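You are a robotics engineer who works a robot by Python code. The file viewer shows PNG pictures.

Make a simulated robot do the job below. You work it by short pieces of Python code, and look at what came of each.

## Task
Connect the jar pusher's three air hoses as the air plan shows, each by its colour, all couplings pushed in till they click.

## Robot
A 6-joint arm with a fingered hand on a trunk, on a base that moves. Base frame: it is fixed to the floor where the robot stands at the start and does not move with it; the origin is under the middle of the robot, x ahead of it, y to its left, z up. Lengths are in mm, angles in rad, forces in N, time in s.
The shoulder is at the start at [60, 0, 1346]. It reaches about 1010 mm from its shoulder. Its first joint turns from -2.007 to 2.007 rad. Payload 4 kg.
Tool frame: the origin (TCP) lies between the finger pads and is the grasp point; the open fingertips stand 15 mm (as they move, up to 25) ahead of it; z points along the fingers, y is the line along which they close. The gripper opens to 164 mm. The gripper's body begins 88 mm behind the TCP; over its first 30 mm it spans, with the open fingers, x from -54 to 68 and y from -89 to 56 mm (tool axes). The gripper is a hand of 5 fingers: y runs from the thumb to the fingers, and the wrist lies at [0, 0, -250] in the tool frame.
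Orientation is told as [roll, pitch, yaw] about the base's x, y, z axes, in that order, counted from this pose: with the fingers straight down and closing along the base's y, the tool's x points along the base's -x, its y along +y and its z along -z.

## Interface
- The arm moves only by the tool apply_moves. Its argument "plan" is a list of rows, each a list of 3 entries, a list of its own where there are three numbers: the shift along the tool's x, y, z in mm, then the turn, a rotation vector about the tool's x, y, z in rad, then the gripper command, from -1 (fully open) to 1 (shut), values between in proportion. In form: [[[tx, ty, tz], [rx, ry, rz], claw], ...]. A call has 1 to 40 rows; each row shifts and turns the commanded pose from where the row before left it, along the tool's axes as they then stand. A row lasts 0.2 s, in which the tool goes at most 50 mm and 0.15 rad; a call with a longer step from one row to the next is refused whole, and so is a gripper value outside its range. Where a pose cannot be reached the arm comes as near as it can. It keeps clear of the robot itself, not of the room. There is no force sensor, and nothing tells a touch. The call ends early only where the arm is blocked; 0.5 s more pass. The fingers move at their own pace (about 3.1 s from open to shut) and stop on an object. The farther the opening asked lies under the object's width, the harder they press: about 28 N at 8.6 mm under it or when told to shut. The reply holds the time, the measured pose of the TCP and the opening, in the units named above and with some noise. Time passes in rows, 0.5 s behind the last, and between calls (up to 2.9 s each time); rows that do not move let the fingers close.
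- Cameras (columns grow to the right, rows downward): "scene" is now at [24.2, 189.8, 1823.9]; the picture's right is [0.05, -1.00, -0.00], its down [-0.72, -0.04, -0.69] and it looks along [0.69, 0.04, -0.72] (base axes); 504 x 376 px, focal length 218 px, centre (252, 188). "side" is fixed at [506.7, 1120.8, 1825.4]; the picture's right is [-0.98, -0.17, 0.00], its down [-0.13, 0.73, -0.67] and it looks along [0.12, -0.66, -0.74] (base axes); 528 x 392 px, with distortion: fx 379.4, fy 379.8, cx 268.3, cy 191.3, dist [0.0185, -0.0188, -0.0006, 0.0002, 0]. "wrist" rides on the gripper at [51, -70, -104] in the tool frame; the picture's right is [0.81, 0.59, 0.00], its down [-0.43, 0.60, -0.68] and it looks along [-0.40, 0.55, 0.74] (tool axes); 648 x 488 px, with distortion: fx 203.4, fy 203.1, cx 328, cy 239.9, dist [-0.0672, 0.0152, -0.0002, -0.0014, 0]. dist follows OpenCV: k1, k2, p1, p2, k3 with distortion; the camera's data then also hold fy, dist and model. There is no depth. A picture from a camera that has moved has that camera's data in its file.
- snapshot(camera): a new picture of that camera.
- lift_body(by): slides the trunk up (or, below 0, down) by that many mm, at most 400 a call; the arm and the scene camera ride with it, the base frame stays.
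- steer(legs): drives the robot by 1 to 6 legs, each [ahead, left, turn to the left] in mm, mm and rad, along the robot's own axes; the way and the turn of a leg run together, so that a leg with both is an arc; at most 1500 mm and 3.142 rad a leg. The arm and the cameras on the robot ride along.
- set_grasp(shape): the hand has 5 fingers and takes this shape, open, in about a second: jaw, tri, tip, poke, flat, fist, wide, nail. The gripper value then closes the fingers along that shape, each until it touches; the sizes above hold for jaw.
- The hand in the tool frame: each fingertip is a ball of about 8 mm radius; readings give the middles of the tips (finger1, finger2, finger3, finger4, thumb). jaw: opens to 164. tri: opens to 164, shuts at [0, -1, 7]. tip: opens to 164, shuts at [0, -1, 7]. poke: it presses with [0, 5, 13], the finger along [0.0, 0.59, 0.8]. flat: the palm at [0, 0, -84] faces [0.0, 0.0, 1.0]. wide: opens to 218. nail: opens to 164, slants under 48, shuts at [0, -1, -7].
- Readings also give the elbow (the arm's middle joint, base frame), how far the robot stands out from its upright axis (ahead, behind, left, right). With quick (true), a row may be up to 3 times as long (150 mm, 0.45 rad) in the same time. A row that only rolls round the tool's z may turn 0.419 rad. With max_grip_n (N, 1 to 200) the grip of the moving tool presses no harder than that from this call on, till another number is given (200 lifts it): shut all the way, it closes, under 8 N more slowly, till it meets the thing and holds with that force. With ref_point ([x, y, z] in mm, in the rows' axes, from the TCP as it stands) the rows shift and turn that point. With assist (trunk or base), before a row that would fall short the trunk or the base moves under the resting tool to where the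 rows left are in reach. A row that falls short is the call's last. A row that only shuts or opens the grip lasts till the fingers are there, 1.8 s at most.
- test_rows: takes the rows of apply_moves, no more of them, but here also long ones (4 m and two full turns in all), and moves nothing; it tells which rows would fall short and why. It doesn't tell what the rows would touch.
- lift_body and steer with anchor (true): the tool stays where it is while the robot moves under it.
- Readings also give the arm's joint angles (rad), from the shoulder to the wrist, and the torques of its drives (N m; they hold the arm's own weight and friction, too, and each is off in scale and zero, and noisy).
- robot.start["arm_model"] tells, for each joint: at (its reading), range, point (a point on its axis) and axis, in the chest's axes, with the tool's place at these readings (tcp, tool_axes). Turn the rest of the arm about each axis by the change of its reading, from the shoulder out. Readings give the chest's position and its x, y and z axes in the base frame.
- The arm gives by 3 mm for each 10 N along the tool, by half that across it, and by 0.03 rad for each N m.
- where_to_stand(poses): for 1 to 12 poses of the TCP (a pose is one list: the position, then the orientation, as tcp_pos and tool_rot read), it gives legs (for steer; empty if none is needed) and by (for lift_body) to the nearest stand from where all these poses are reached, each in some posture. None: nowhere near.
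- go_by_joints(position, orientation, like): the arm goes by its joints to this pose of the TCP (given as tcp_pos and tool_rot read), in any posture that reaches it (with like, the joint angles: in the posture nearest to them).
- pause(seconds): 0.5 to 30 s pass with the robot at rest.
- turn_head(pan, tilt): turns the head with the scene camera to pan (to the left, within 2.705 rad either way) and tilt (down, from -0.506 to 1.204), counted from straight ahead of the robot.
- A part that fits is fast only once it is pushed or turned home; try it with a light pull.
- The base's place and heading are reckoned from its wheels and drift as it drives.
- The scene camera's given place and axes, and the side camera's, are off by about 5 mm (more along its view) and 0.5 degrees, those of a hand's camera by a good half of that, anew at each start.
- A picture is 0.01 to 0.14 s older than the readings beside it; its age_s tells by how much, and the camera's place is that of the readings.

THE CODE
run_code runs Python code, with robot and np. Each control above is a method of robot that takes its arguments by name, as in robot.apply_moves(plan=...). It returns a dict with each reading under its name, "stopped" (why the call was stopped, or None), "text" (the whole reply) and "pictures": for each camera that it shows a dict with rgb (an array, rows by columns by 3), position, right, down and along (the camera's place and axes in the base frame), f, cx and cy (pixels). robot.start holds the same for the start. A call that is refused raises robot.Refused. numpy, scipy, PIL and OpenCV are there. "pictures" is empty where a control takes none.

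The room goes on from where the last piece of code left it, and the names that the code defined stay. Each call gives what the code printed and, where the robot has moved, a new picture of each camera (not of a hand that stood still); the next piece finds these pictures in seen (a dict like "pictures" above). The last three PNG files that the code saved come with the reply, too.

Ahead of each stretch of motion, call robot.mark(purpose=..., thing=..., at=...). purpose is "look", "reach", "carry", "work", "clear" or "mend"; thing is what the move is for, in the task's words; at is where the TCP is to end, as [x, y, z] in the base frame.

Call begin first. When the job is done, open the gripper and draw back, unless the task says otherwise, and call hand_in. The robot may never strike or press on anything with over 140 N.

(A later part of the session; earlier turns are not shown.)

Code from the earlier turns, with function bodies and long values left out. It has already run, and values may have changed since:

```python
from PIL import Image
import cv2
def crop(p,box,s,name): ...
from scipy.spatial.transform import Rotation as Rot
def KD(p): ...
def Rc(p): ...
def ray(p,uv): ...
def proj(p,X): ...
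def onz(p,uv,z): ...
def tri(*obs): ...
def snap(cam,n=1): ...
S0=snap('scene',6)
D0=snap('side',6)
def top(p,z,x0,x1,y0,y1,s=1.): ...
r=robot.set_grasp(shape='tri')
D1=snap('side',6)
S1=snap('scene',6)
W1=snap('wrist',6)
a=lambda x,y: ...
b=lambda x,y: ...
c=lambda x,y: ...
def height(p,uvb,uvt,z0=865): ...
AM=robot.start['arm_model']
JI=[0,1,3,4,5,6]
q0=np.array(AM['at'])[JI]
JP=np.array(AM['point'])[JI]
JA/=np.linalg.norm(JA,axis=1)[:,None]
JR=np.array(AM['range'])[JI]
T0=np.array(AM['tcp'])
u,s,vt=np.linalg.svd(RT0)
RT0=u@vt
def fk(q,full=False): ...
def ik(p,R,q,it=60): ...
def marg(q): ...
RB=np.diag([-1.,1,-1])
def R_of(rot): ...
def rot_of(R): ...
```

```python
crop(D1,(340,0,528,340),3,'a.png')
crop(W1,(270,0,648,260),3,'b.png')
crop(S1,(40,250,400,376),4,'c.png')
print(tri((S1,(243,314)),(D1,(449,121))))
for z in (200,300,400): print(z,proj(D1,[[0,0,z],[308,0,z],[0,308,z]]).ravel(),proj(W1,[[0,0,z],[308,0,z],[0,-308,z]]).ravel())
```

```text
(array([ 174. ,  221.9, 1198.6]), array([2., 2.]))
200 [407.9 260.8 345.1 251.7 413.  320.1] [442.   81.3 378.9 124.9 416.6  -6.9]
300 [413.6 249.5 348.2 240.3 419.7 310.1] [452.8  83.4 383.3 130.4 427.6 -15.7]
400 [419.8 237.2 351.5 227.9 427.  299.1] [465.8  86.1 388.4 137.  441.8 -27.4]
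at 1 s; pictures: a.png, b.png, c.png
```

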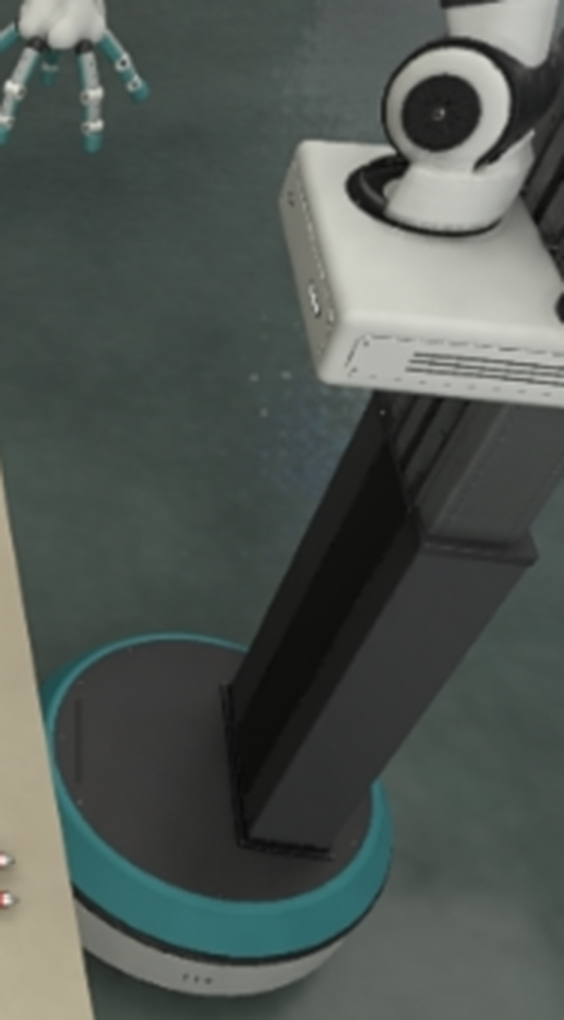

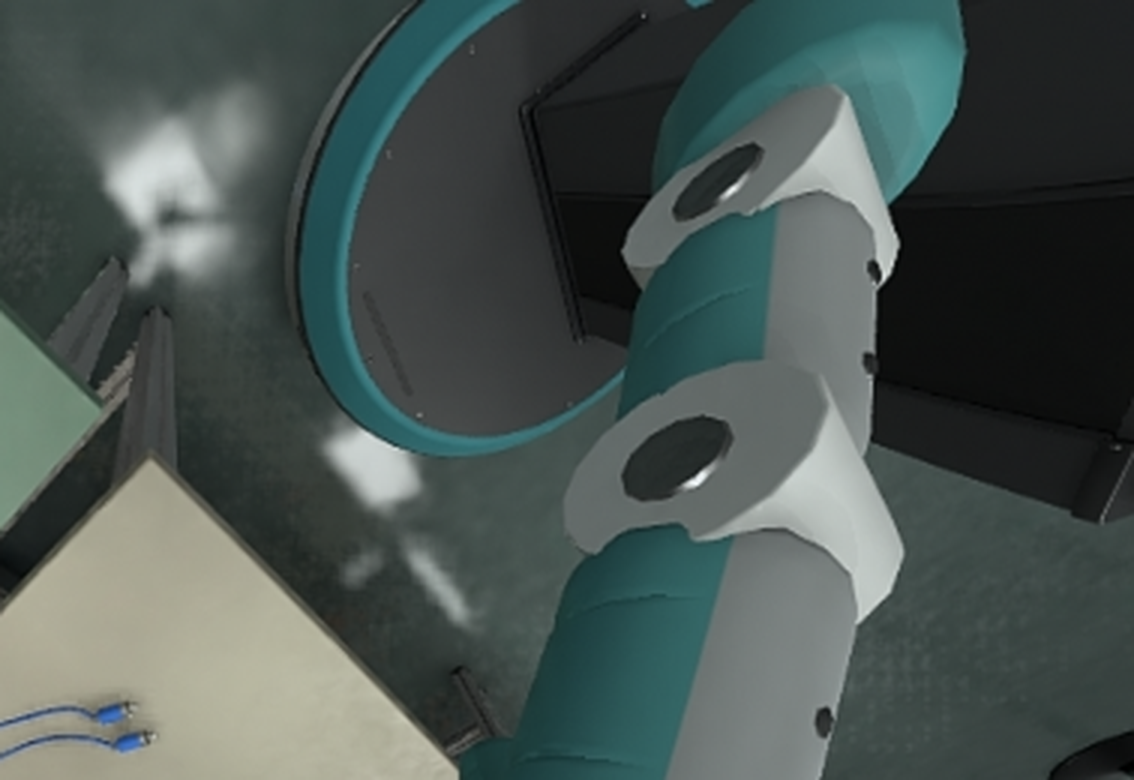

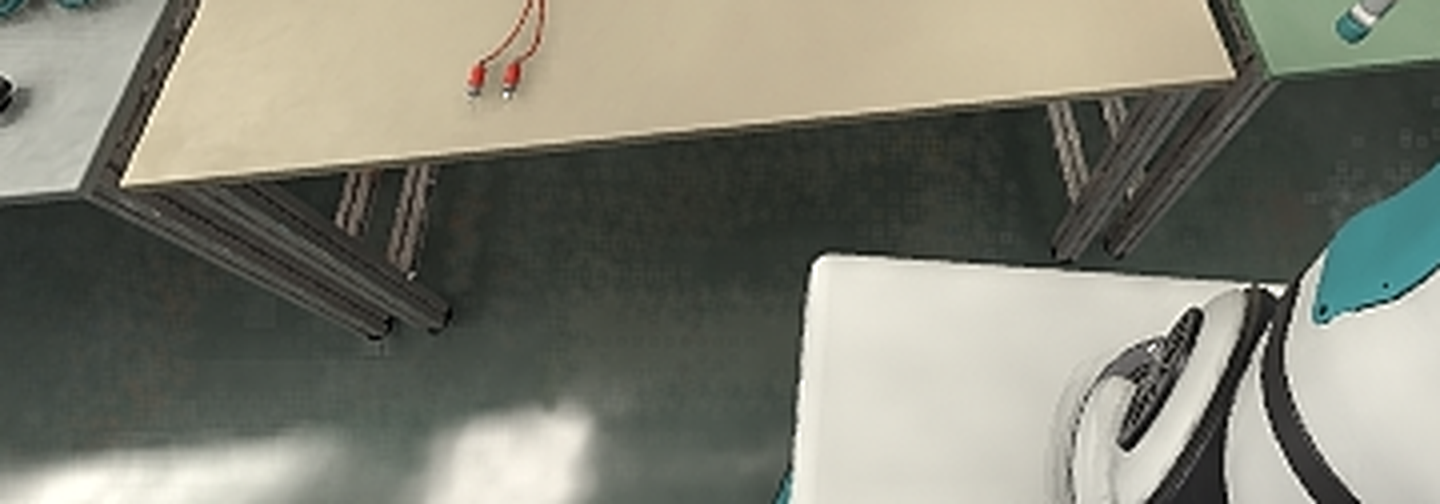

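```python
Z=np.array([0,0,1.])
def unit(v): v=np.array(v,float); return v/np.linalg.norm(v)
def hd(yaw): return np.array([np.cos(yaw),np.sin(yaw),0])
ALPHA=np.radians(-54)
def R_pinch(a,th,alpha=None):
    alpha=ALPHA if alpha is None else alpha
    a=unit(a);up=unit(Z-a*(a@Z))
    z=np.sin(th)*a-np.cos(th)*up; e=-np.cos(th)*a-np.sin(th)*up; f=np.cross(z,e)
    return np.c_[np.cos(alpha)*e-np.sin(alpha)*f,np.sin(alpha)*e+np.cos(alpha)*f,z]
PSI=0.159
th=np.radians(48)
pin=np.array([22*np.cos(ALPHA),22*np.sin(ALPHA),7])
def pose_pinch(P,yaw): R=R_pinch(hd(yaw),th); return np.array(P)-R@pin,R
ns=hd(0.30); tilt=np.radians(9.5)
def R_sign(yaw,flip=False):
    n=hd(yaw); z=-np.cos(tilt)*Z-np.sin(tilt)*n; y=np.cos(tilt)*n-np.sin(tilt)*Z
    if flip:y=-y
    return np.c_[np.cross(y,z),y,z]
ports=dict(R1=(729,829.5,913),R2=(742,745.5,913),P=(776.3,535.2,913),A=(785,480.5,913),B=(794.3,426,913),PUSH=(826,239,911),BACK=(854,68,910))
keys={}
for k,v in ports.items(): keys[k]=pose_pinch(np.array(v)-25*hd(PSI),PSI)
keys['yel']=pose_pinch((1012,-55,873),-np.pi/2+.16)
keys['red']=pose_pinch((413,606,873),np.pi+.1)
keys['blue']=pose_pinch((635,-55,873),np.pi-.2)
keys['sign']=(np.array([645,326,1300.]),R_sign(.3)); keys['park']=(np.array([585,-405,1300.]),R_sign(.16))
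rng=np.random.default_rng(0)
def sols(p,R,base):
    pc=p-np.array(base); w=pc-250*R[:,2]; az=np.arctan2(w[1],w[0]-59); out=[]
    for q5,q6,q7 in [(0,.7,0),(0,-.7,0),(1.5,.7,1.5),(-1.5,.7,-1.5),(0,.7,3)]:
        q,e=ik(pc,R,[-az,.8,1.5,q5,q6,q7])
        if e>1e-3: continue
        q[3:]=(q[3:]+np.pi)%(2*np.pi)-np.pi
        for qq in (q,np.r_[q[:3],(q[3])%(2*np.pi)-np.pi,-q[4],(q[5])%(2*np.pi)-np.pi]):
            if not any(np.abs(qq-o).max()<.02 for o in out): out.append(qq)
        break
    return out
np.set_printoptions(precision=2)
for base in [(270,170,1346),(290,190,1400)]:
    print(base)
    for k,(p,R) in keys.items():
        bb=list(base)
        if k in('sign','park'): bb[2]=1440
        print(' ',k,[(s.round(2).tolist(),round(marg(s).min(),2)) for s in sols(p,R,bb)])
```

```text
(270, 170, 1346)
  R1 [([-1.26, 1.4, 0.99, -1.26, 0.77, 1.44], np.float64(0.64)), ([-1.26, 1.4, 0.99, 1.88, -0.77, -1.7], np.float64(0.64))]
  R2 [([-1.2, 1.22, 1.38, -1.55, 0.69, 1.76], np.float64(0.72)), ([-1.2, 1.22, 1.38, 1.59, -0.69, -1.38], np.float64(0.72))]
  P [([-0.93, 1.02, 1.98, -2.27, 0.74, 2.37], np.float64(0.59)), ([-0.93, 1.02, 1.98, 0.87, -0.74, -0.77], np.float64(0.59))]
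  A [([-0.82, 1.0, 2.08, -2.44, 0.8, 2.47], np.float64(0.42)), ([-0.82, 1.0, 2.08, 0.7, -0.8, -0.67], np.float64(0.48))]
  B [([-0.7, 0.99, 2.17, -2.61, 0.85, 2.53], np.float64(0.25)), ([-0.7, 0.99, 2.17, 0.53, -0.85, -0.61], np.float64(0.4))]
  PUSH [([-0.12, 1.0, 2.28, -0.03, -0.97, -0.63], np.float64(0.28)), ([-0.12, 1.0, 2.28, 3.11, 0.97, 2.51], np.float64(-0.25))]
  BACK [([0.39, 1.0, 2.15, -0.54, -0.85, -0.64], np.float64(0.42)), ([0.39, 1.0, 2.15, 2.6, 0.85, 2.51], np.float64(0.26))]
  yel [([0.08, 1.5, 0.9, -1.15, 0.91, 1.53], np.float64(0.5)), ([0.08, 1.5, 0.9, 1.99, -0.91, -1.61], np.float64(0.5))]
  red [([-1.05, 1.23, 1.55, 0.76, 1.07, 2.84], np.float64(0.16)), ([-1.05, 1.23, 1.55, -2.38, -1.07, -0.3], np.float64(0.34))]
  blue [([0.5, 1.26, 1.47, -0.23, 1.23, 2.39], np.float64(0.18)), ([0.5, 1.26, 1.47, 2.91, -1.23, -0.75], np.float64(-0.05))]
  sign [([-0.44, 0.08, 2.23, 0.03, 1.0, 0.12], np.float64(0.34)), ([-0.44, 0.08, 2.23, -3.11, -1.0, -3.02], np.float64(-0.25))]
  park [([1.09, 0.71, 1.3, -0.17, 1.19, -1.18], np.float64(0.22)), ([1.09, 0.71, 1.3, 2.97, -1.19, 1.96], np.float64(-0.11))]
(290, 190, 1400)
  R1 [([-1.28, 1.47, 1.01, -1.34, 0.76, 1.58], np.float64(0.66)), ([-1.28, 1.47, 1.01, 1.8, -0.76, -1.56], np.float64(0.66))]
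  R2 [([-1.22, 1.32, 1.38, -1.64, 0.71, 1.91], np.float64(0.71)), ([-1.22, 1.32, 1.38, 1.5, -0.71, -1.24], np.float64(0.71))]
  P [([-0.94, 1.16, 1.95, -2.35, 0.82, 2.49], np.float64(0.51)), ([-0.94, 1.16, 1.95, 0.8, -0.82, -0.65], np.float64(0.59))]
  A [([-0.83, 1.16, 2.05, -2.51, 0.89, 2.57], np.float64(0.36)), ([-0.83, 1.16, 2.05, 0.63, -0.89, -0.58], np.float64(0.51))]
  B [([-0.69, 1.16, 2.13, -2.66, 0.96, 2.6], np.float64(0.2)), ([-0.69, 1.16, 2.13, 0.48, -0.96, -0.54], np.float64(0.44))]
  PUSH [([-0.06, 1.17, 2.22, -0.08, -1.08, -0.66], np.float64(0.33)), ([-0.06, 1.17, 2.22, 3.06, 1.08, 2.49], np.float64(-0.2))]
  BACK [([0.47, 1.16, 2.07, -0.58, -0.91, -0.69], np.float64(0.5)), ([0.47, 1.16, 2.07, 2.56, 0.91, 2.45], np.float64(0.3))]
  yel [([0.11, 1.61, 0.84, -1.21, 0.87, 1.58], np.float64(0.54)), ([0.11, 1.61, 0.84, 1.94, -0.87, -1.56], np.float64(0.54))]
  red [([-1.07, 1.35, 1.53, 0.81, 1.01, 2.77], np.float64(0.23)), ([-1.07, 1.35, 1.53, -2.33, -1.01, -0.37], np.float64(0.41))]
  blue [([0.55, 1.4, 1.37, -0.28, 1.19, 2.38], np.float64(0.22)), ([0.55, 1.4, 1.37, 2.86, -1.19, -0.76], np.float64(-0.0))]
  sign [([-0.42, 0.01, 2.3, 0.02, 0.99, 0.1], np.float64(0.26)), ([-0.42, 0.01, 2.3, -3.12, -0.99, -3.04], np.float64(-0.26))]
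  park [([1.13, 0.74, 1.26, -0.17, 1.2, -1.22], np.float64(0.21)), ([1.13, 0.74, 1.26, 2.97, -1.2, 1.92], np.float64(-0.11))]
at 1 s; pictures: none, as the robot has not moved
```

```python
robot.mark(purpose='reach',thing='air plan sign (it blocks the ports)',at=[645,326,1300])
r=robot.lift_body(by=94)
r=robot.steer(legs=[[270,170,0]]); print(r['text'])
r=robot.turn_head(pan=0.0,tilt=1.1); print(r['text'])
```

```text
time_s: 5.4
tcp_pos: [688.3, -101.9, 1268.3]
tool_rot: [0.0, 0.003, -0.001]
opening: 163.9
shape: tri
fingertips: [[112.9, -36.1, -10.9], [53.0, 73.5, 7.3], [-53.6, 73.3, 7.3], [-113.5, -36.5, -11.0], [0.3, -90.6, 7.5]]
joint angles: [0.646, 0.264, 0.0, 2.07, -0.002, 0.808, -2.217]
joint torques: [0.67, -17.12, 0.83, -6.68, -0.05, -0.19, -0.19]
elbow: [435.2, 90.7, 1768.9]
trunk travel left (down, up): [-968.0, 22.0]
robot x, y, heading: [268.5, 165.3, -0.003]
stands out: [545.0, 344.0, 319.0, 369.0]
chest position: [271.7, 168.2, 1439.9]
chest axes: [[1.0, -0.0019, -0.0012], [0.0019, 1.0, -0.0001], [0.0012, 0.0001, 1.0]]
head pan, tilt: [0.054, 0.806]
time_s: 6.6
tcp_pos: [687.8, -102.1, 1268.5]
tool_rot: [0.0, 0.003, -0.001]
opening: 163.9
shape: tri
fingertips: [[112.9, -36.1, -10.9], [53.0, 73.5, 7.3], [-53.6, 73.3, 7.3], [-113.5, -36.5, -11.0], [0.3, -90.6, 7.5]]
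joint angles: [0.646, 0.264, 0.0, 2.07, 0.0, 0.808, -2.217]
joint torques: [0.09, -16.47, 0.77, -6.97, -0.06, -0.11, -0.18]
elbow: [435.2, 90.7, 1768.9]
trunk travel left (down, up): [-968.0, 22.0]
robot x, y, heading: [268.5, 165.3, -0.003]
stands out: [545.0, 344.0, 319.0, 369.0]
chest position: [271.3, 168.0, 1439.9]
chest axes: [[1.0, -0.0019, -0.0009], [0.0019, 1.0, 0.0001], [0.0009, -0.0001, 1.0]]
head pan, tilt: [-0.002, 1.1]
at 7 s; pictures: scene, wrist, side
```

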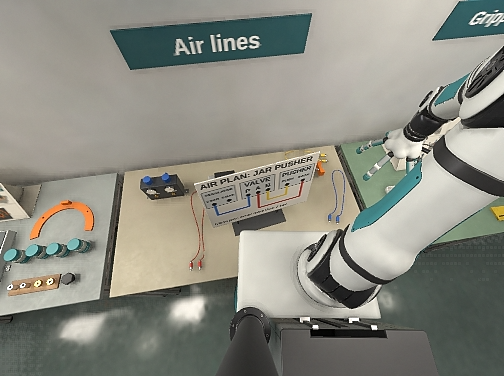

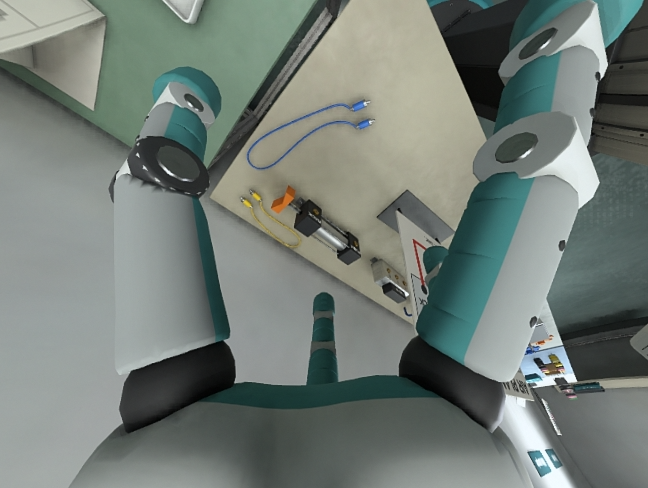

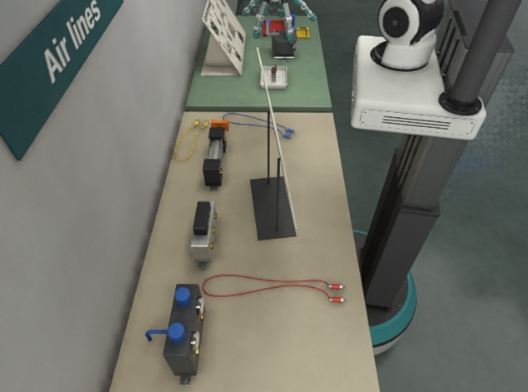

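```python
r2=r
D2=snap('side',4);S2=snap('scene',6);W2=snap('wrist',6)
print({k:v for k,v in S2.items() if k!='rgb'})
print({k:v for k,v in W2.items() if k!='rgb'})
crop(S2,(130,135,360,280),6,'a.png')
crop(W2,(225,165,445,325),6,'b.png')
crop(W2,(235,80,395,180),8,'c.png')
```

```text
{'position': array([ 276.5,  353.2, 1895.6]), 'right': array([-0., -1., -0.]), 'down': array([-0.89,  0.  , -0.45]), 'along': array([ 0.45, -0.  , -0.89]), 'f': 218.3, 'cx': 252.0, 'cy': 188.0, 'age_s': 0.114}
{'position': array([ 636.8, -171.9, 1373.2]), 'right': array([-0.81,  0.59,  0.  ]), 'down': array([0.44, 0.59, 0.68]), 'along': array([ 0.4 ,  0.55, -0.74]), 'f': 203.4, 'cx': 328.0, 'cy': 239.9, 'fy': 203.1, 'dist': array([-0.07,  0.02, -0.  , -0.  ,  0.  ]), 'model': 'radial', 'age_s': 0.105}
at 7 s; pictures: a.png, b.png, c.png
```

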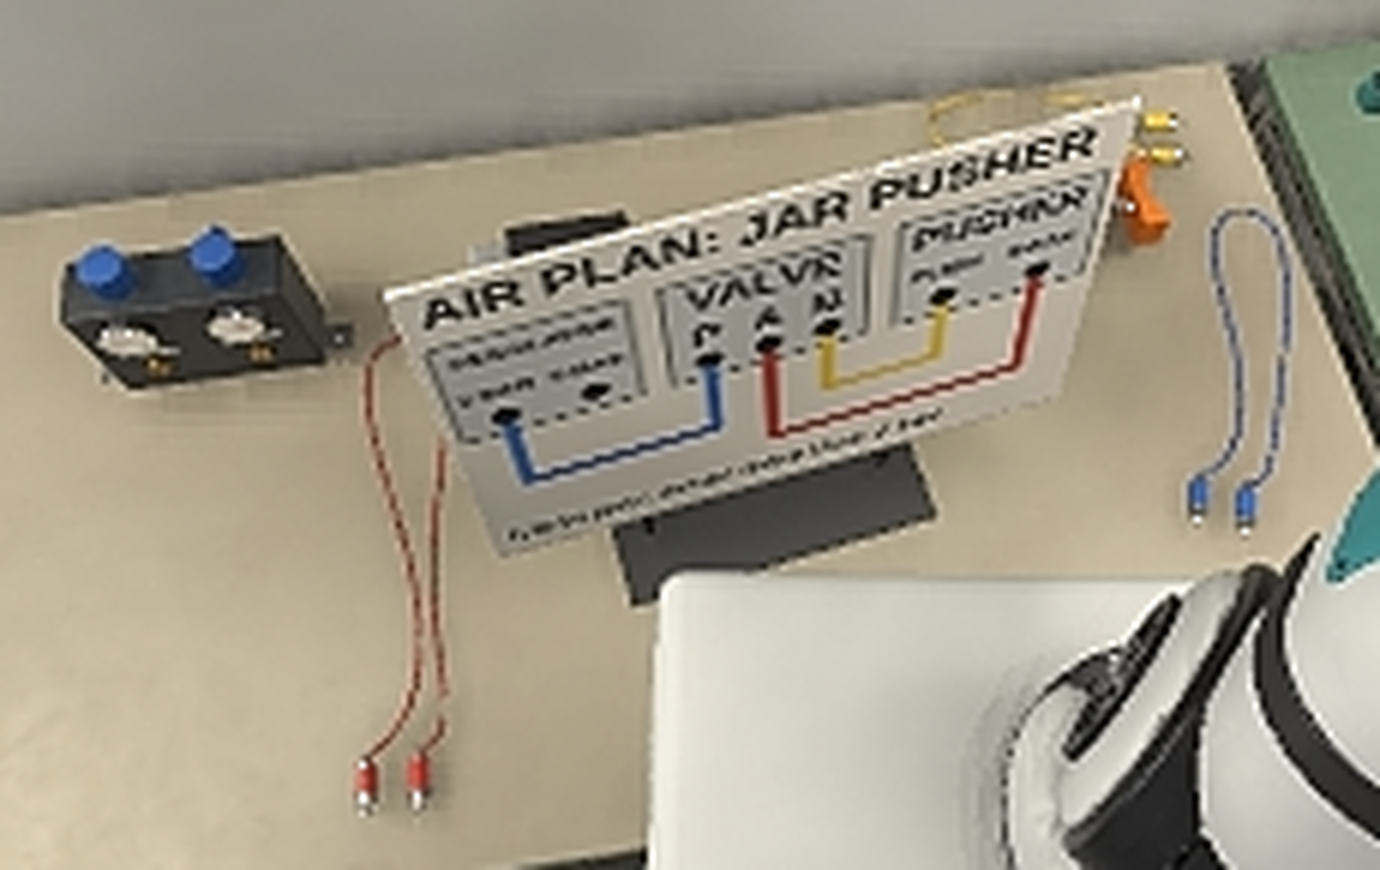

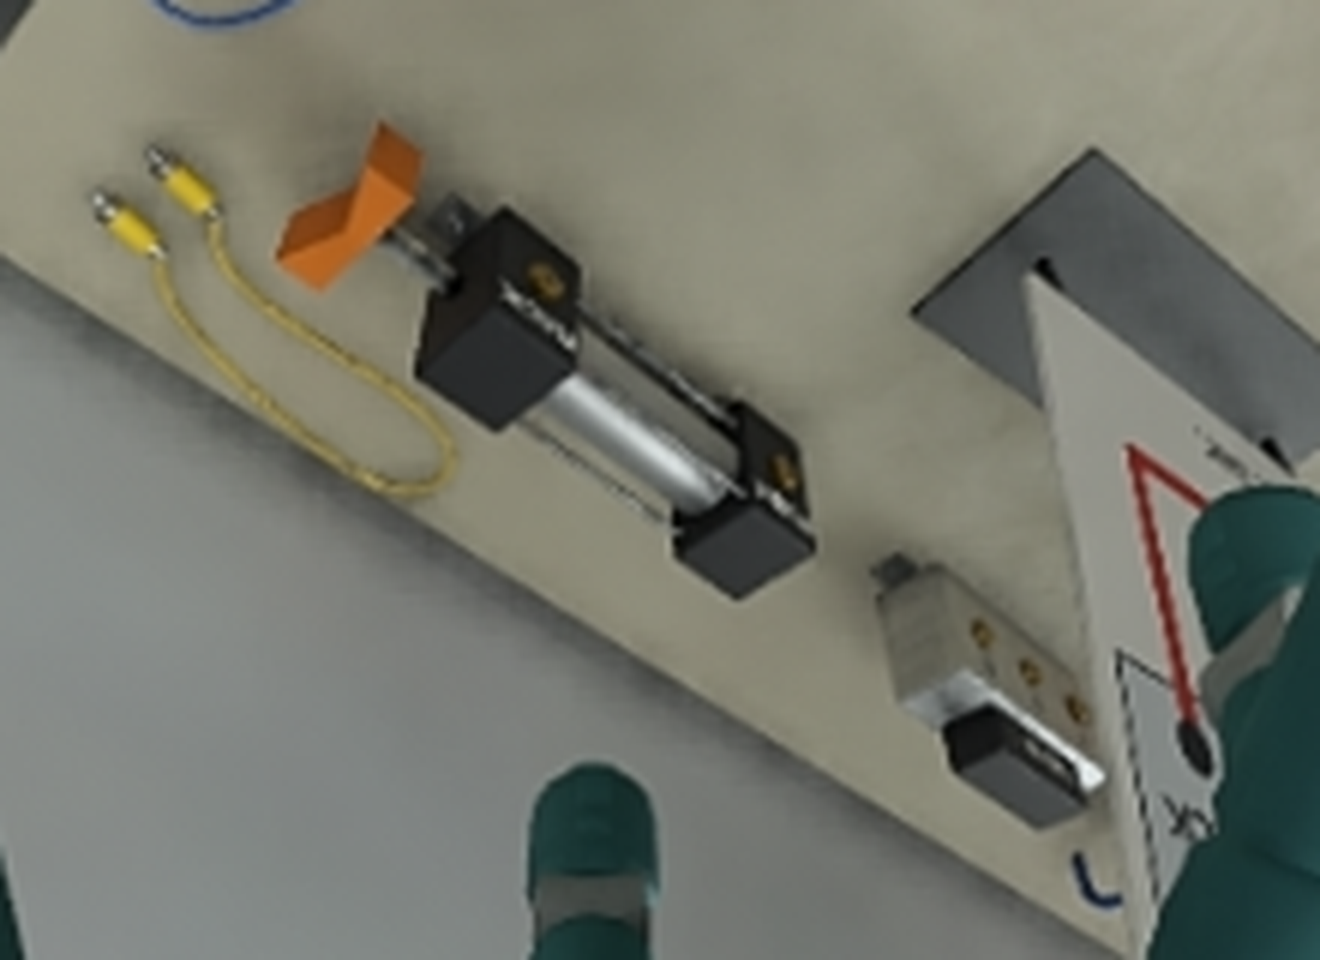

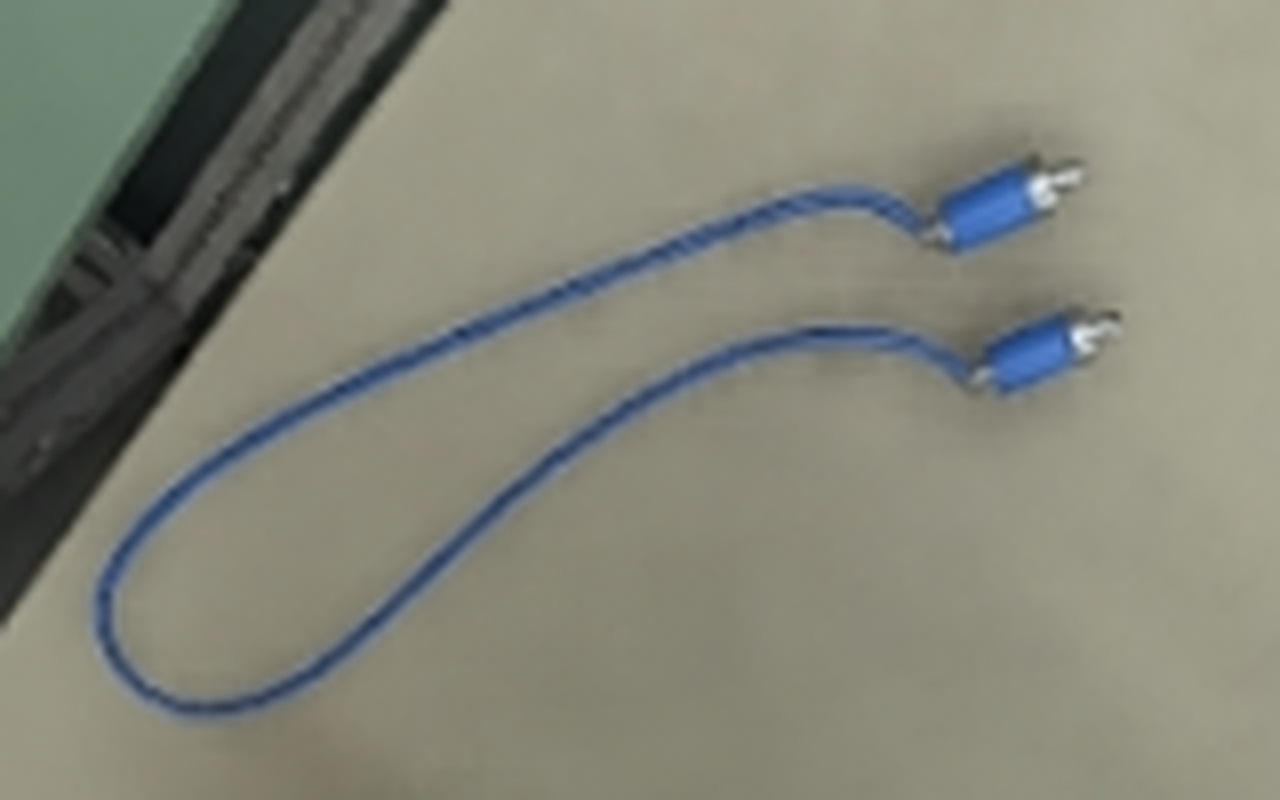

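```python
np.set_printoptions(precision=1)
a=lambda x,y:(S2,(130+x/6-.5,135+y/6-.5))
b=lambda x,y:(W2,(225+x/6-.5,165+y/6-.5))
c=lambda x,y:(W2,(235+x/8-.5,80+y/8-.5))
a0=lambda x,y:(S0,(110+x/7-.5,140+y/7-.5))
pts=[onz(*c(*q),873) for q in [(922,238),(948,226),(1027,188),(1047,184),(1083,173)]]
print(np.array(pts),np.linalg.norm(np.diff(pts,axis=0),axis=1), np.linalg.norm(onz(*c(972,190),873)-onz(*c(998,237),873)))
print('TL',tri(a(386,292),a0(390,207)),'TR',tri(a(1139,99),a0(1180,92),(D2,(257.3,47))))
print('TL at z',onz(*a(386,292),1310),'TR',onz(*a(1139,99),1310))
print('BR',tri(a(1060,398),b(1028,275)))
print('base FR',onz(*a(937,514),867),onz(*b(1094,149),867),'BR',onz(*b(911,314),867),'FL',onz(*a(633,606),867))
print('blue',onz(*a(1197,495),873),onz(*c(1032,354),873),onz(*a(1245,503),873),onz(*c(988,207),873))
print('yel',onz(*a(1163,155),873),onz(*b(190,190),873),onz(*a(1158,121),873),onz(*b(133,231),873))
print('red',onz(*a(366,778),873),onz(*a(418,771),873))
for q in [(545,281),(787,472),(982,633),(1030,671),(1078,708)]: print(onz(*b(*q),913))
print('cap',height(W2,b(505,208)[1],b(497,280)[1]))
```

```text
[[644.8 -78.9 873. ]
 [637.6 -77.3 873. ]
 [616.  -72.7 873. ]
 [611.2 -70.5 873. ]
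 [602.2 -67.2 873. ]] [ 7.3 22.1  5.3  9.6] 13.439827816765892
TL (array([ 590.7,  528.9, 1310.9]), array([0.2, 0.2])) TR (array([ 711. ,  127.6, 1309.9]), array([2.5, 1.9, 1.9]))
TL at z [ 591.1  529.3 1310. ] TR [ 710.1  130.3 1310. ]
BR (array([ 662.3,  113.3, 1011.2]), array([0.6, 0.6]))
base FR [621.3 186.7 867. ] [619.  179.6 867. ] BR [732.4 214.3 867. ] FL [545.8 433.4 867. ]
blue [634.9 -26.8 873. ] [635.2 -37.  873. ] [627.9 -64.9 873. ] [626.6 -74.9 873. ]
yel [969.2 -49.4 873. ] [970.1 -54.2 873. ] [1007.9  -50.5  873. ] [1009.7  -55.8  873. ]
red [415.6 627.3 873. ] [420.5 589.2 873. ]
[849.9  64.3 913. ]
[822.9 232.4 913. ]
[796.7 416.8 913. ]
[788.2 469.8 913. ]
[778.6 526.  913. ]
cap (array([861.3,  44.6, 865. ]), array([860.9,  45. , 925.4]))
at 7 s; pictures: none, as the robot has not moved
```

```python
from scipy.interpolate import PchipInterpolator, CubicSpline
from scipy.spatial.transform import RotationSpline, Slerp
class St: pass
G=St()
def upd(r):
    G.r=r; G.p=np.array(r['tcp_pos']); G.R=R_of(r['tool_rot']); G.q=np.array(r['joint angles'])[JI]
    G.cp=np.array(r['chest position']); G.cR=np.array(r['chest axes']).T; G.tips=np.array(r['fingertips'])
upd(r2); G.pc=G.p.copy(); G.Rc=G.R.copy(); G.claw=-1.
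def claw_of(op): return 1-2*op/164.
def dense(wps,n=400):
    # wps: list of (p,R,claw); smooth path from the commanded pose
    W=[(G.pc,G.Rc,G.claw)]+list(wps)
    ps=np.array([w[0] for w in W],float); Rs=Rot.from_matrix(np.array([w[1] for w in W])); cs=np.array([w[2] for w in W],float)
    d=np.maximum(np.linalg.norm(np.diff(ps,axis=0),axis=1)/50,(Rs[:-1].inv()*Rs[1:]).magnitude()/.15)+1e-3
    t=np.r_[0,np.cumsum(d)]; s=np.linspace(0,t[-1],n)
    return PchipInterpolator(t,ps)(s),Slerp(t,Rs)(s),np.interp(s,t,cs)
def timed(Ps,Rs,Cs,v=40,w=.12,ramp=3,nmin=1):
    ds=np.maximum(np.linalg.norm(np.diff(Ps,axis=0),axis=1)/v,(Rs[:-1].inv()*Rs[1:]).magnitude()/w)+1e-9
    s=np.r_[0,np.cumsum(ds)]; N=max(nmin,int(np.ceil(s[-1])))
    while True:
        i=np.arange(N); vel=np.minimum(1,np.minimum(i+1,N-i)/(ramp+1.))
        if vel.sum()>=s[-1]-1e-6: break
        N+=1
    sk=np.minimum(np.cumsum(vel)/vel.sum()*s[-1],s[-1])
    Pk=np.array([np.interp(sk,s,Ps[:,j]) for j in range(3)]).T
    return list(zip(Pk,Slerp(s,Rs)(sk).as_matrix(),np.interp(sk,s,Cs)))
def path(wps,**k): return timed(*dense(wps),**k)
def rows_of(seq,p=None,R=None):
    p=G.pc if p is None else p; R=G.Rc if R is None else R; out=[]
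    for P_,R_,c_ in seq:
        out.append([(R.T@(P_-p)).tolist(),Rot.from_matrix(R.T@R_).as_rotvec().tolist(),float(np.clip(c_,-1,1))]); p,R=P_,R_
    return out
def sim(seq,q=None,show=True):
    q=G.q.copy() if q is None else q; Q=[q]
    for P_,R_,c_ in seq:
        q,e=ik(G.cR.T@(P_-G.cp),G.cR.T@R_,q); Q.append(q)
        if e>1e-3: print('IK fail',P_)
    Q=np.array(Q)
    if show:
        with np.printoptions(precision=2):
            print('rows',len(seq),'end q',Q[-1],'min margins',np.min([marg(q) for q in Q],0),'max step',np.abs(np.diff(Q,axis=0)).max(0))
    return Q
def run(seq,quiet=False,**kw):
    for i in range(0,len(seq),40):
        part=seq[i:i+40]
        r=robot.apply_moves(plan=rows_of(part),**kw); upd(r)
        G.pc,G.Rc,G.claw=np.array(part[-1][0]),np.array(part[-1][1]),part[-1][2]
        if r['stopped']: print('STOPPED',r['stopped'],r['text']); G.pc,G.Rc=G.p.copy(),G.R.copy(); break
    if not quiet: status()
    return r
def status():
    r=G.r
    with np.printoptions(precision=1):
        print('t',r['time_s'],'p',G.p,'err',G.p-G.pc,'rot err mrad',Rot.from_matrix(G.R@G.Rc.T).as_rotvec()*1000,'open',r['opening'])
    print(' tips',r['fingertips']); print(' q',r['joint angles'],'tau',r['joint torques'])
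tilt=np.radians(9.7)
Rs_=R_sign(0.291); topc=np.array([650.7,328.7,1310])
pre=topc-45*Rs_[:,2]
mid=Slerp([0,1],Rot.from_matrix([G.Rc,Rs_]))
seq=path([(np.array([690,-20,1355.]),mid(.25).as_matrix(),-.8),(np.array([675,200,1370.]),mid(.75).as_matrix(),0),(pre,Rs_,claw_of(60))])
sim(seq); print(robot.test_rows(plan=rows_of(seq))['text'])
```

```text
rows 16 end q [-0.45  0.03  2.13  0.03  1.15  0.14] min margins [1.31 0.23 0.36 2.79 0.25 0.78] max step [0.1  0.07 0.03 0.02 0.07 0.21]
every row is in reach
fingertips at the last pose, as now bent (base frame): [[593.0, 429.0, 1371.0], [710.0, 401.0, 1336.0], [740.0, 300.0, 1336.0], [658.0, 212.0, 1372.0], [571.0, 304.0, 1363.0]]
at 7 s; pictures: scene, wrist, side
```

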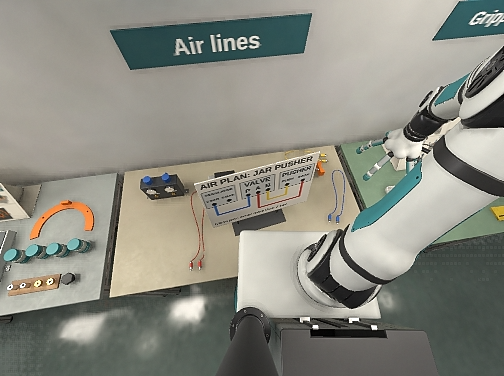

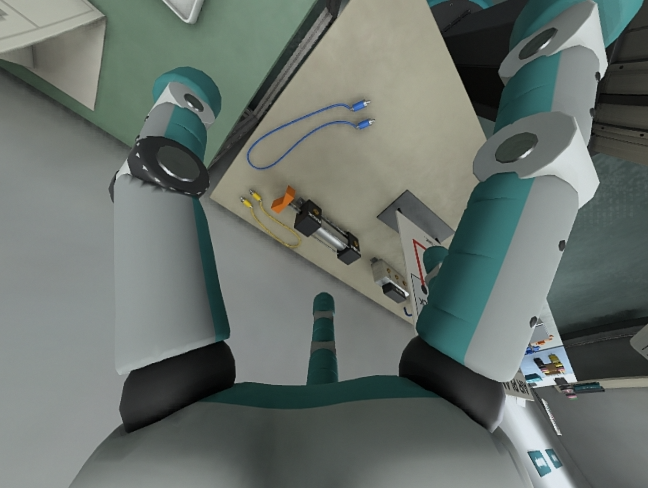

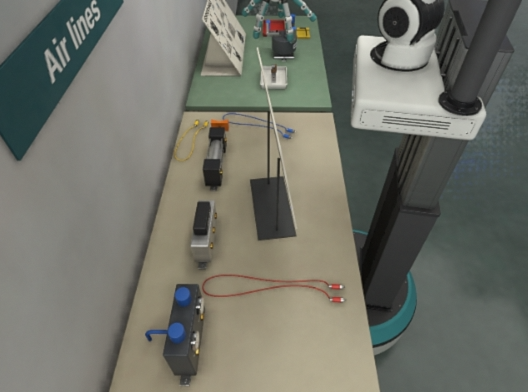

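```python
r=run(seq)
W3=snap('wrist',4); r3=r
print(proj(W3,[topc,topc+100*hd(.291+np.pi/2),topc-100*hd(.291+np.pi/2)]))
im=W3['rgb'].copy()
def draw(p,pts,name,box=None,s=3,col=(255,0,255),rad=3,lines=()):
    box=box or (0,0,p['rgb'].shape[1],p['rgb'].shape[0])
    im=np.array(Image.fromarray(p['rgb']).crop(box).resize(((box[2]-box[0])*s,(box[3]-box[1])*s),Image.BICUBIC))
    f=lambda X:(np.atleast_2d(proj(p,X))+.5-np.array(box[:2]))*s-.5
    if len(pts):
        for u in f(pts): cv2.circle(im,tuple(int(round(x)) for x in u),rad,col,1)
    for L in lines: cv2.polylines(im,[np.round(f(L)*16).astype(np.int32)],False,col,1,cv2.LINE_AA,4)
    if name: Image.fromarray(im).save(name)
    return im
draw(W3,[topc+k*hd(.291+np.pi/2) for k in range(-200,201,20)]+list(G.p+G.tips@G.R.T),'a.png',s=2);
```

```text
t 10.9 p [ 658.5  330.9 1354.5] err [0.5 0.  0.1] rot err mrad [-1.6 -5.  -2.2] open 61.1
 tips [[111.0, -35.5, -9.5], [22.6, 30.1, 7.0], [-22.0, 31.1, 7.3], [-112.0, -36.7, -8.2], [-0.1, -38.1, 6.4]]
 q [-0.445, 0.017, 0.0, 2.133, 0.024, 1.154, 0.141] tau [0.52, -11.55, 0.98, -7.17, 0.05, 0.15, -0.22]
[[330.8 197.4]
 [452.  122.2]
 [252.9 247. ]]
at 11 s; pictures: scene, wrist, side, a.png
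```

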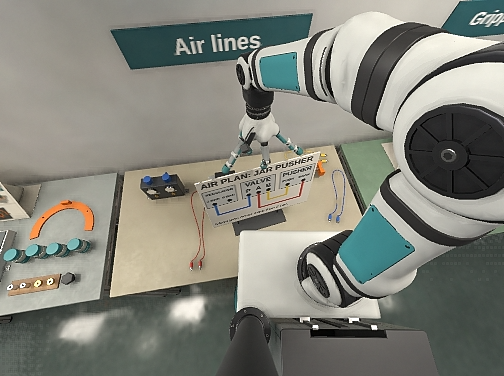

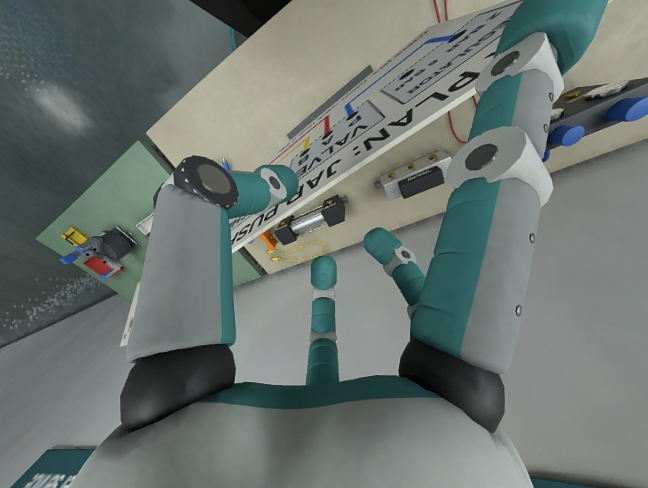

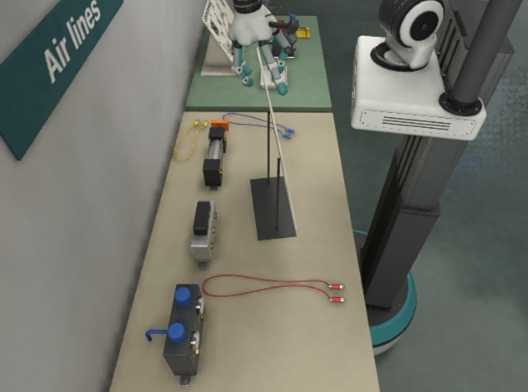

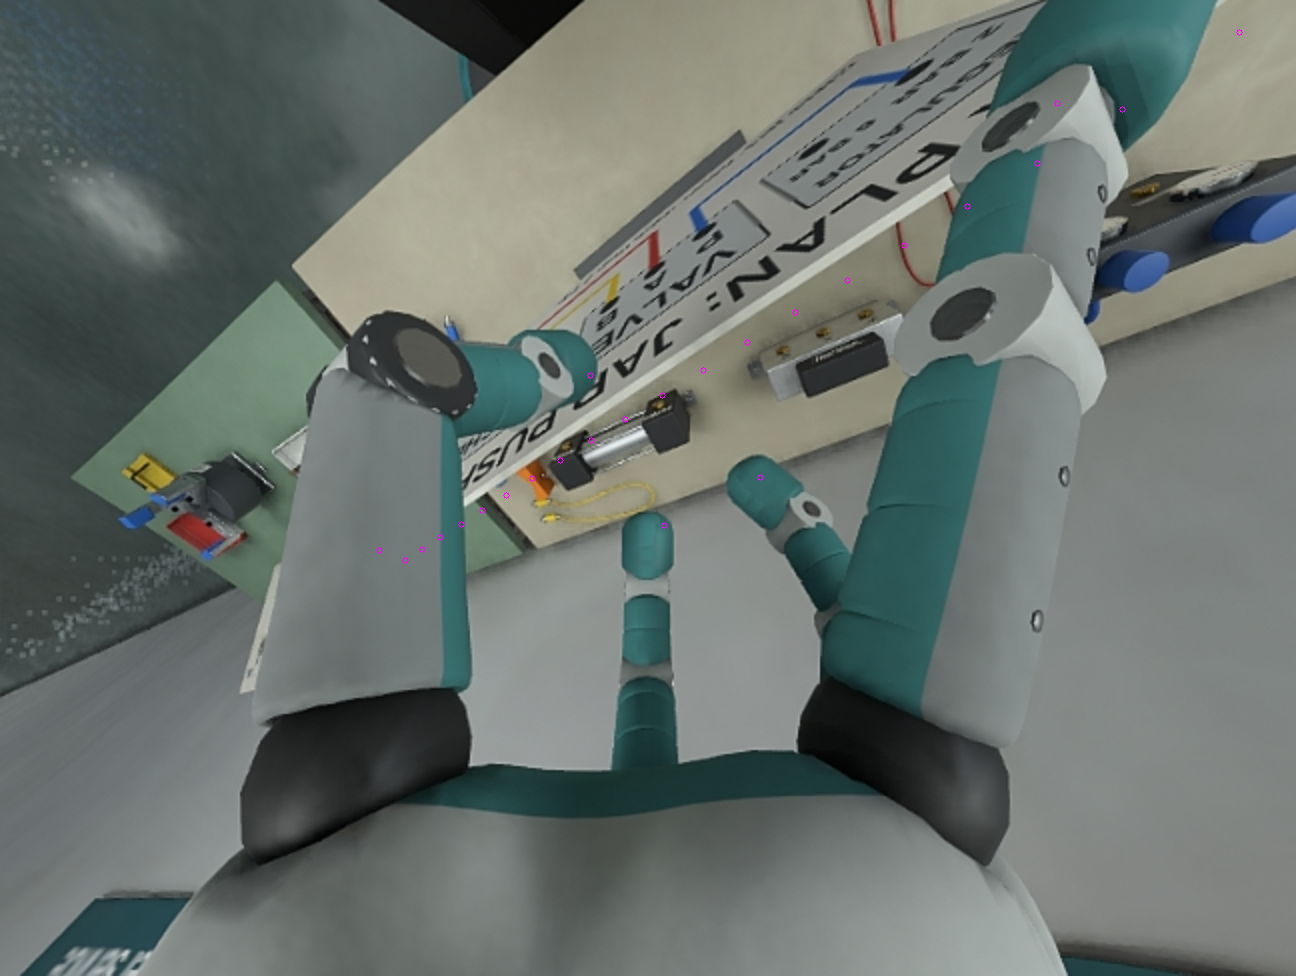

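```python
LOG=[]
def keep(name,W,r): LOG.append(dict(name=name,W=W,p=np.array(r['tcp_pos']),R=R_of(r['tool_rot']),tips=np.array(r['fingertips'])))
keep('w2',W2,r2); keep('w3',W3,r3)
with np.printoptions(precision=3):
    for L in LOG: print(L['R'].T@(L['W']['position']-L['p']), (L['R'].T@Rc(L['W'])).T)
for uv in [(500,474),(640,383),(800,282),(930,195)]:
    X=onz(W3,(uv[0]/2-.25,uv[1]/2-.25),1310); print(X,G.R.T@(X-G.p))
D3=snap('side',3)
draw(D3,[topc+k*hd(.291+np.pi/2) for k in (-210,0,210)]+list(G.p+G.tips@G.R.T),'a.png',box=(210,10,320,130),s=8);
draw(W3,list(G.p+G.tips@G.R.T),'b.png',box=(230,140,450,320),s=5);
```

```text
[  51.244  -69.851 -104.547] [[ 0.808  0.589 -0.001]
 [-0.433  0.594 -0.677]
 [-0.398  0.548  0.736]]
[  50.836  -74.165 -104.186] [[ 0.809  0.588  0.001]
 [-0.432  0.595 -0.678]
 [-0.399  0.548  0.735]]
[ 667.   236.7 1310. ] [-92.6 -11.   47.2]
[ 642.9  321.6 1310. ] [ -4.3 -10.1  46.8]
[ 623.7  389.5 1310. ] [66.3 -9.2 46.4]
[ 609.7  432.6 1310. ] [111.6 -10.3  46.5]
at 11 s; pictures: a.png, b.png
```

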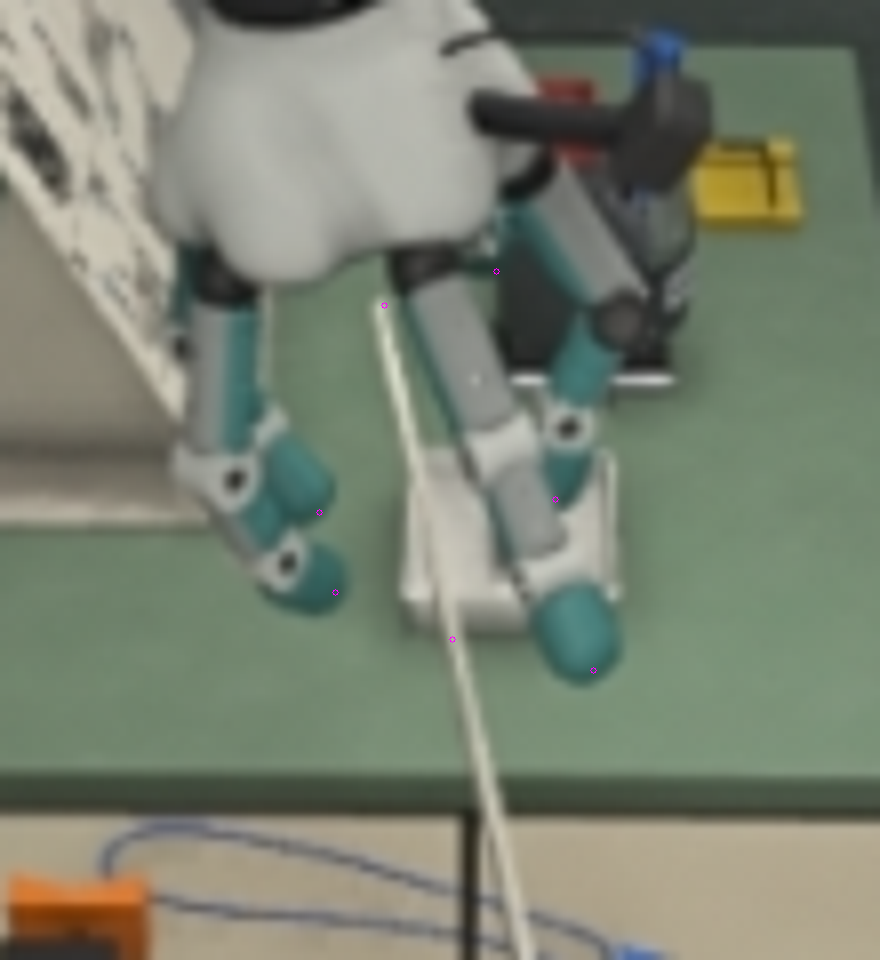

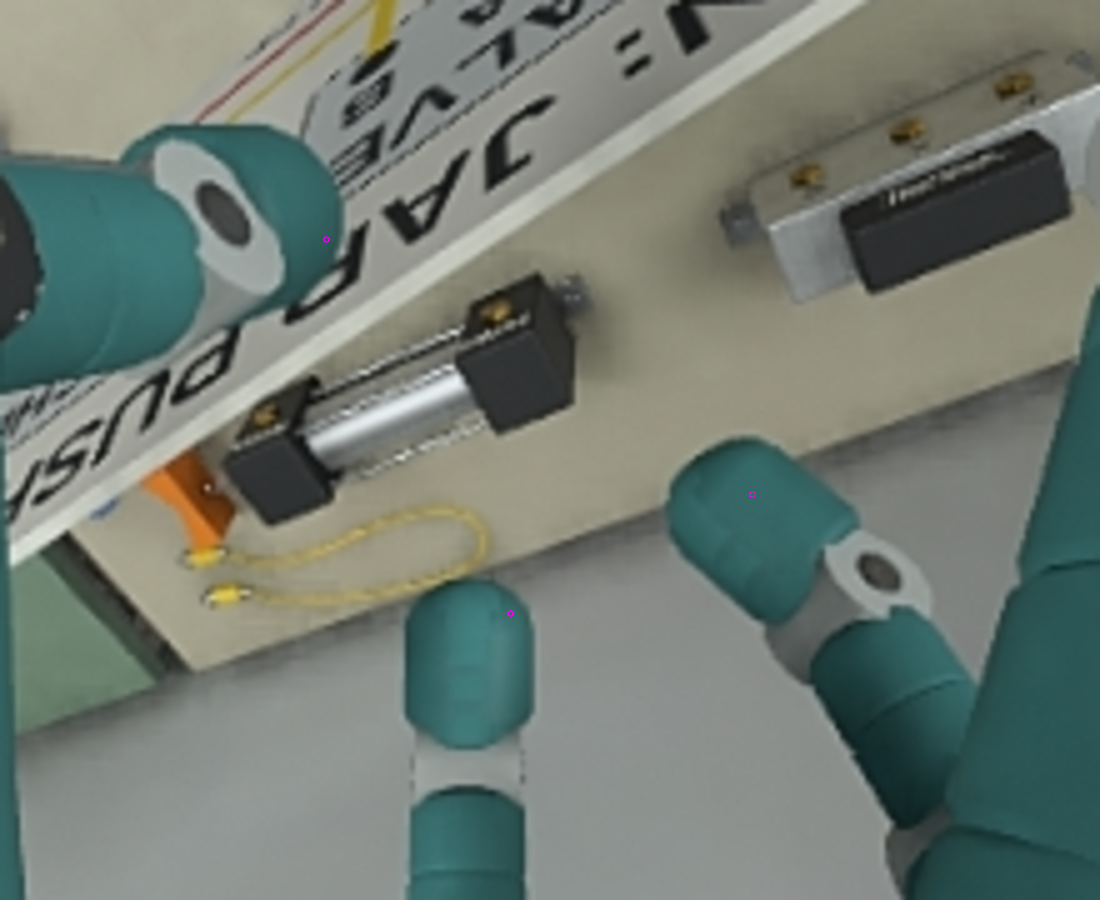

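```python
with np.printoptions(precision=2):
    print(r3['pictures'].keys())
    for nm,w in [('reply',r3['pictures'].get('wrist')),('W3',W3),('seen',seen['wrist'])]+[('snap',snap('wrist')) for i in range(4)]:
        if w: print(nm,w['position'],G.R.T@(w['position']-G.p),w['age_s'])
print(r3['text'])
print(robot.test_rows(plan=[[[0,0,0],[0,0,0],G.claw]])['text'])
```

```text
dict_keys([])
W3 [ 590.2  364.  1469.3] [  50.84  -74.16 -104.19] 0.112
seen [ 590.2  364.  1469.3] [  50.84  -74.16 -104.19] 0.112
snap [ 590.2  364.  1469.3] [  50.84  -74.16 -104.19] 0.112
snap [ 590.2  364.  1469.3] [  50.84  -74.16 -104.19] 0.112
snap [ 590.2  364.  1469.3] [  50.84  -74.16 -104.19] 0.112
snap [ 590.2  364.  1469.3] [  50.84  -74.16 -104.19] 0.112
time_s: 10.9
tcp_pos: [658.5, 330.9, 1354.5]
tool_rot: [-0.165, -0.003, -1.282]
opening: 61.1
shape: tri
fingertips: [[111.0, -35.5, -9.5], [22.6, 30.1, 7.0], [-22.0, 31.1, 7.3], [-112.0, -36.7, -8.2], [-0.1, -38.1, 6.4]]
joint angles: [-0.445, 0.017, 0.0, 2.133, 0.024, 1.154, 0.141]
joint torques: [0.52, -11.55, 0.98, -7.17, 0.05, 0.15, -0.22]
elbow: [371.2, 189.7, 1793.4]
joints allow a turn about the tool's z of: [2.793, -3.142]
trunk travel left (down, up): [-968.0, 22.0]
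robot x, y, heading: [268.5, 165.3, -0.003]
stands out: [484.0, 344.0, 319.0, 319.0]
chest position: [271.6, 170.0, 1439.0]
chest axes: [[1.0, -0.0018, -0.0006], [0.0018, 1.0, -0.0013], [0.0006, 0.0013, 1.0]]
head pan, tilt: [-0.002, 1.1]
every row is in reach
fingertips at the last pose, as now bent (base frame): [[593.0, 427.0, 1369.0], [679.0, 360.0, 1343.0], [692.0, 317.0, 1343.0], [657.0, 214.0, 1370.0], [621.0, 319.0, 1355.0]]
at 11 s; pictures: scene, wrist, side
```

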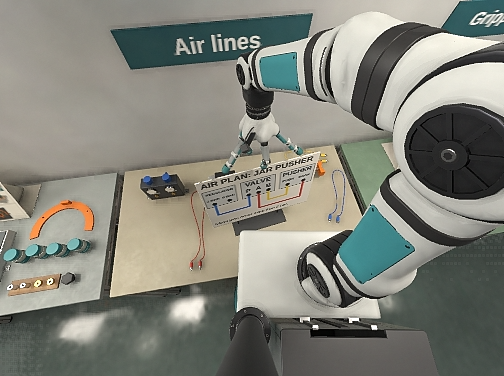

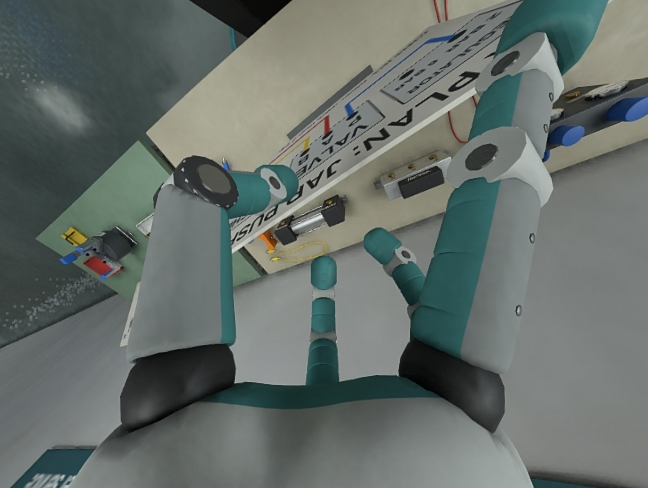

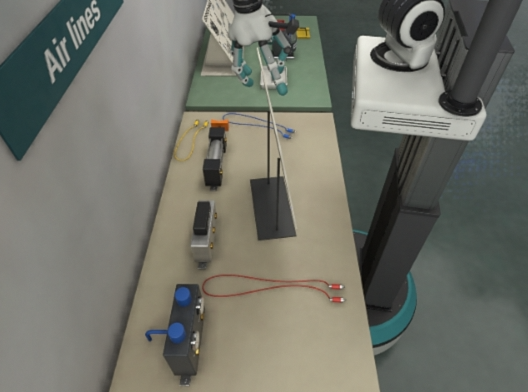

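```python
r=robot.pause(seconds=.5); upd(r); status()
w=snap('wrist')
with np.printoptions(precision=2):
    print(w['position'],G.R.T@(w['position']-G.p), G.cp)
    p,R=fk(G.q); print('fk',G.cp+G.cR@p-G.p)
```

```text
t 11.4 p [ 658.6  331.1 1354.2] err [ 0.6  0.2 -0.2] rot err mrad [-1.6 -5.  -2.2] open 61.1
 tips [[111.0, -35.5, -9.5], [22.6, 30.1, 7.0], [-22.0, 31.1, 7.3], [-112.0, -36.7, -8.2], [-0.1, -38.1, 6.4]]
 q [-0.445, 0.019, 0.0, 2.133, 0.024, 1.154, 0.141] tau [0.53, -12.43, 1.14, -7.68, 0.01, 0.11, -0.22]
[ 590.3  364.2 1469.1] [  50.84  -74.18 -104.28] [ 271.8  170.1 1439. ]
fk [-1.42  0.    1.02]
at 11 s; pictures: scene, wrist, side
```

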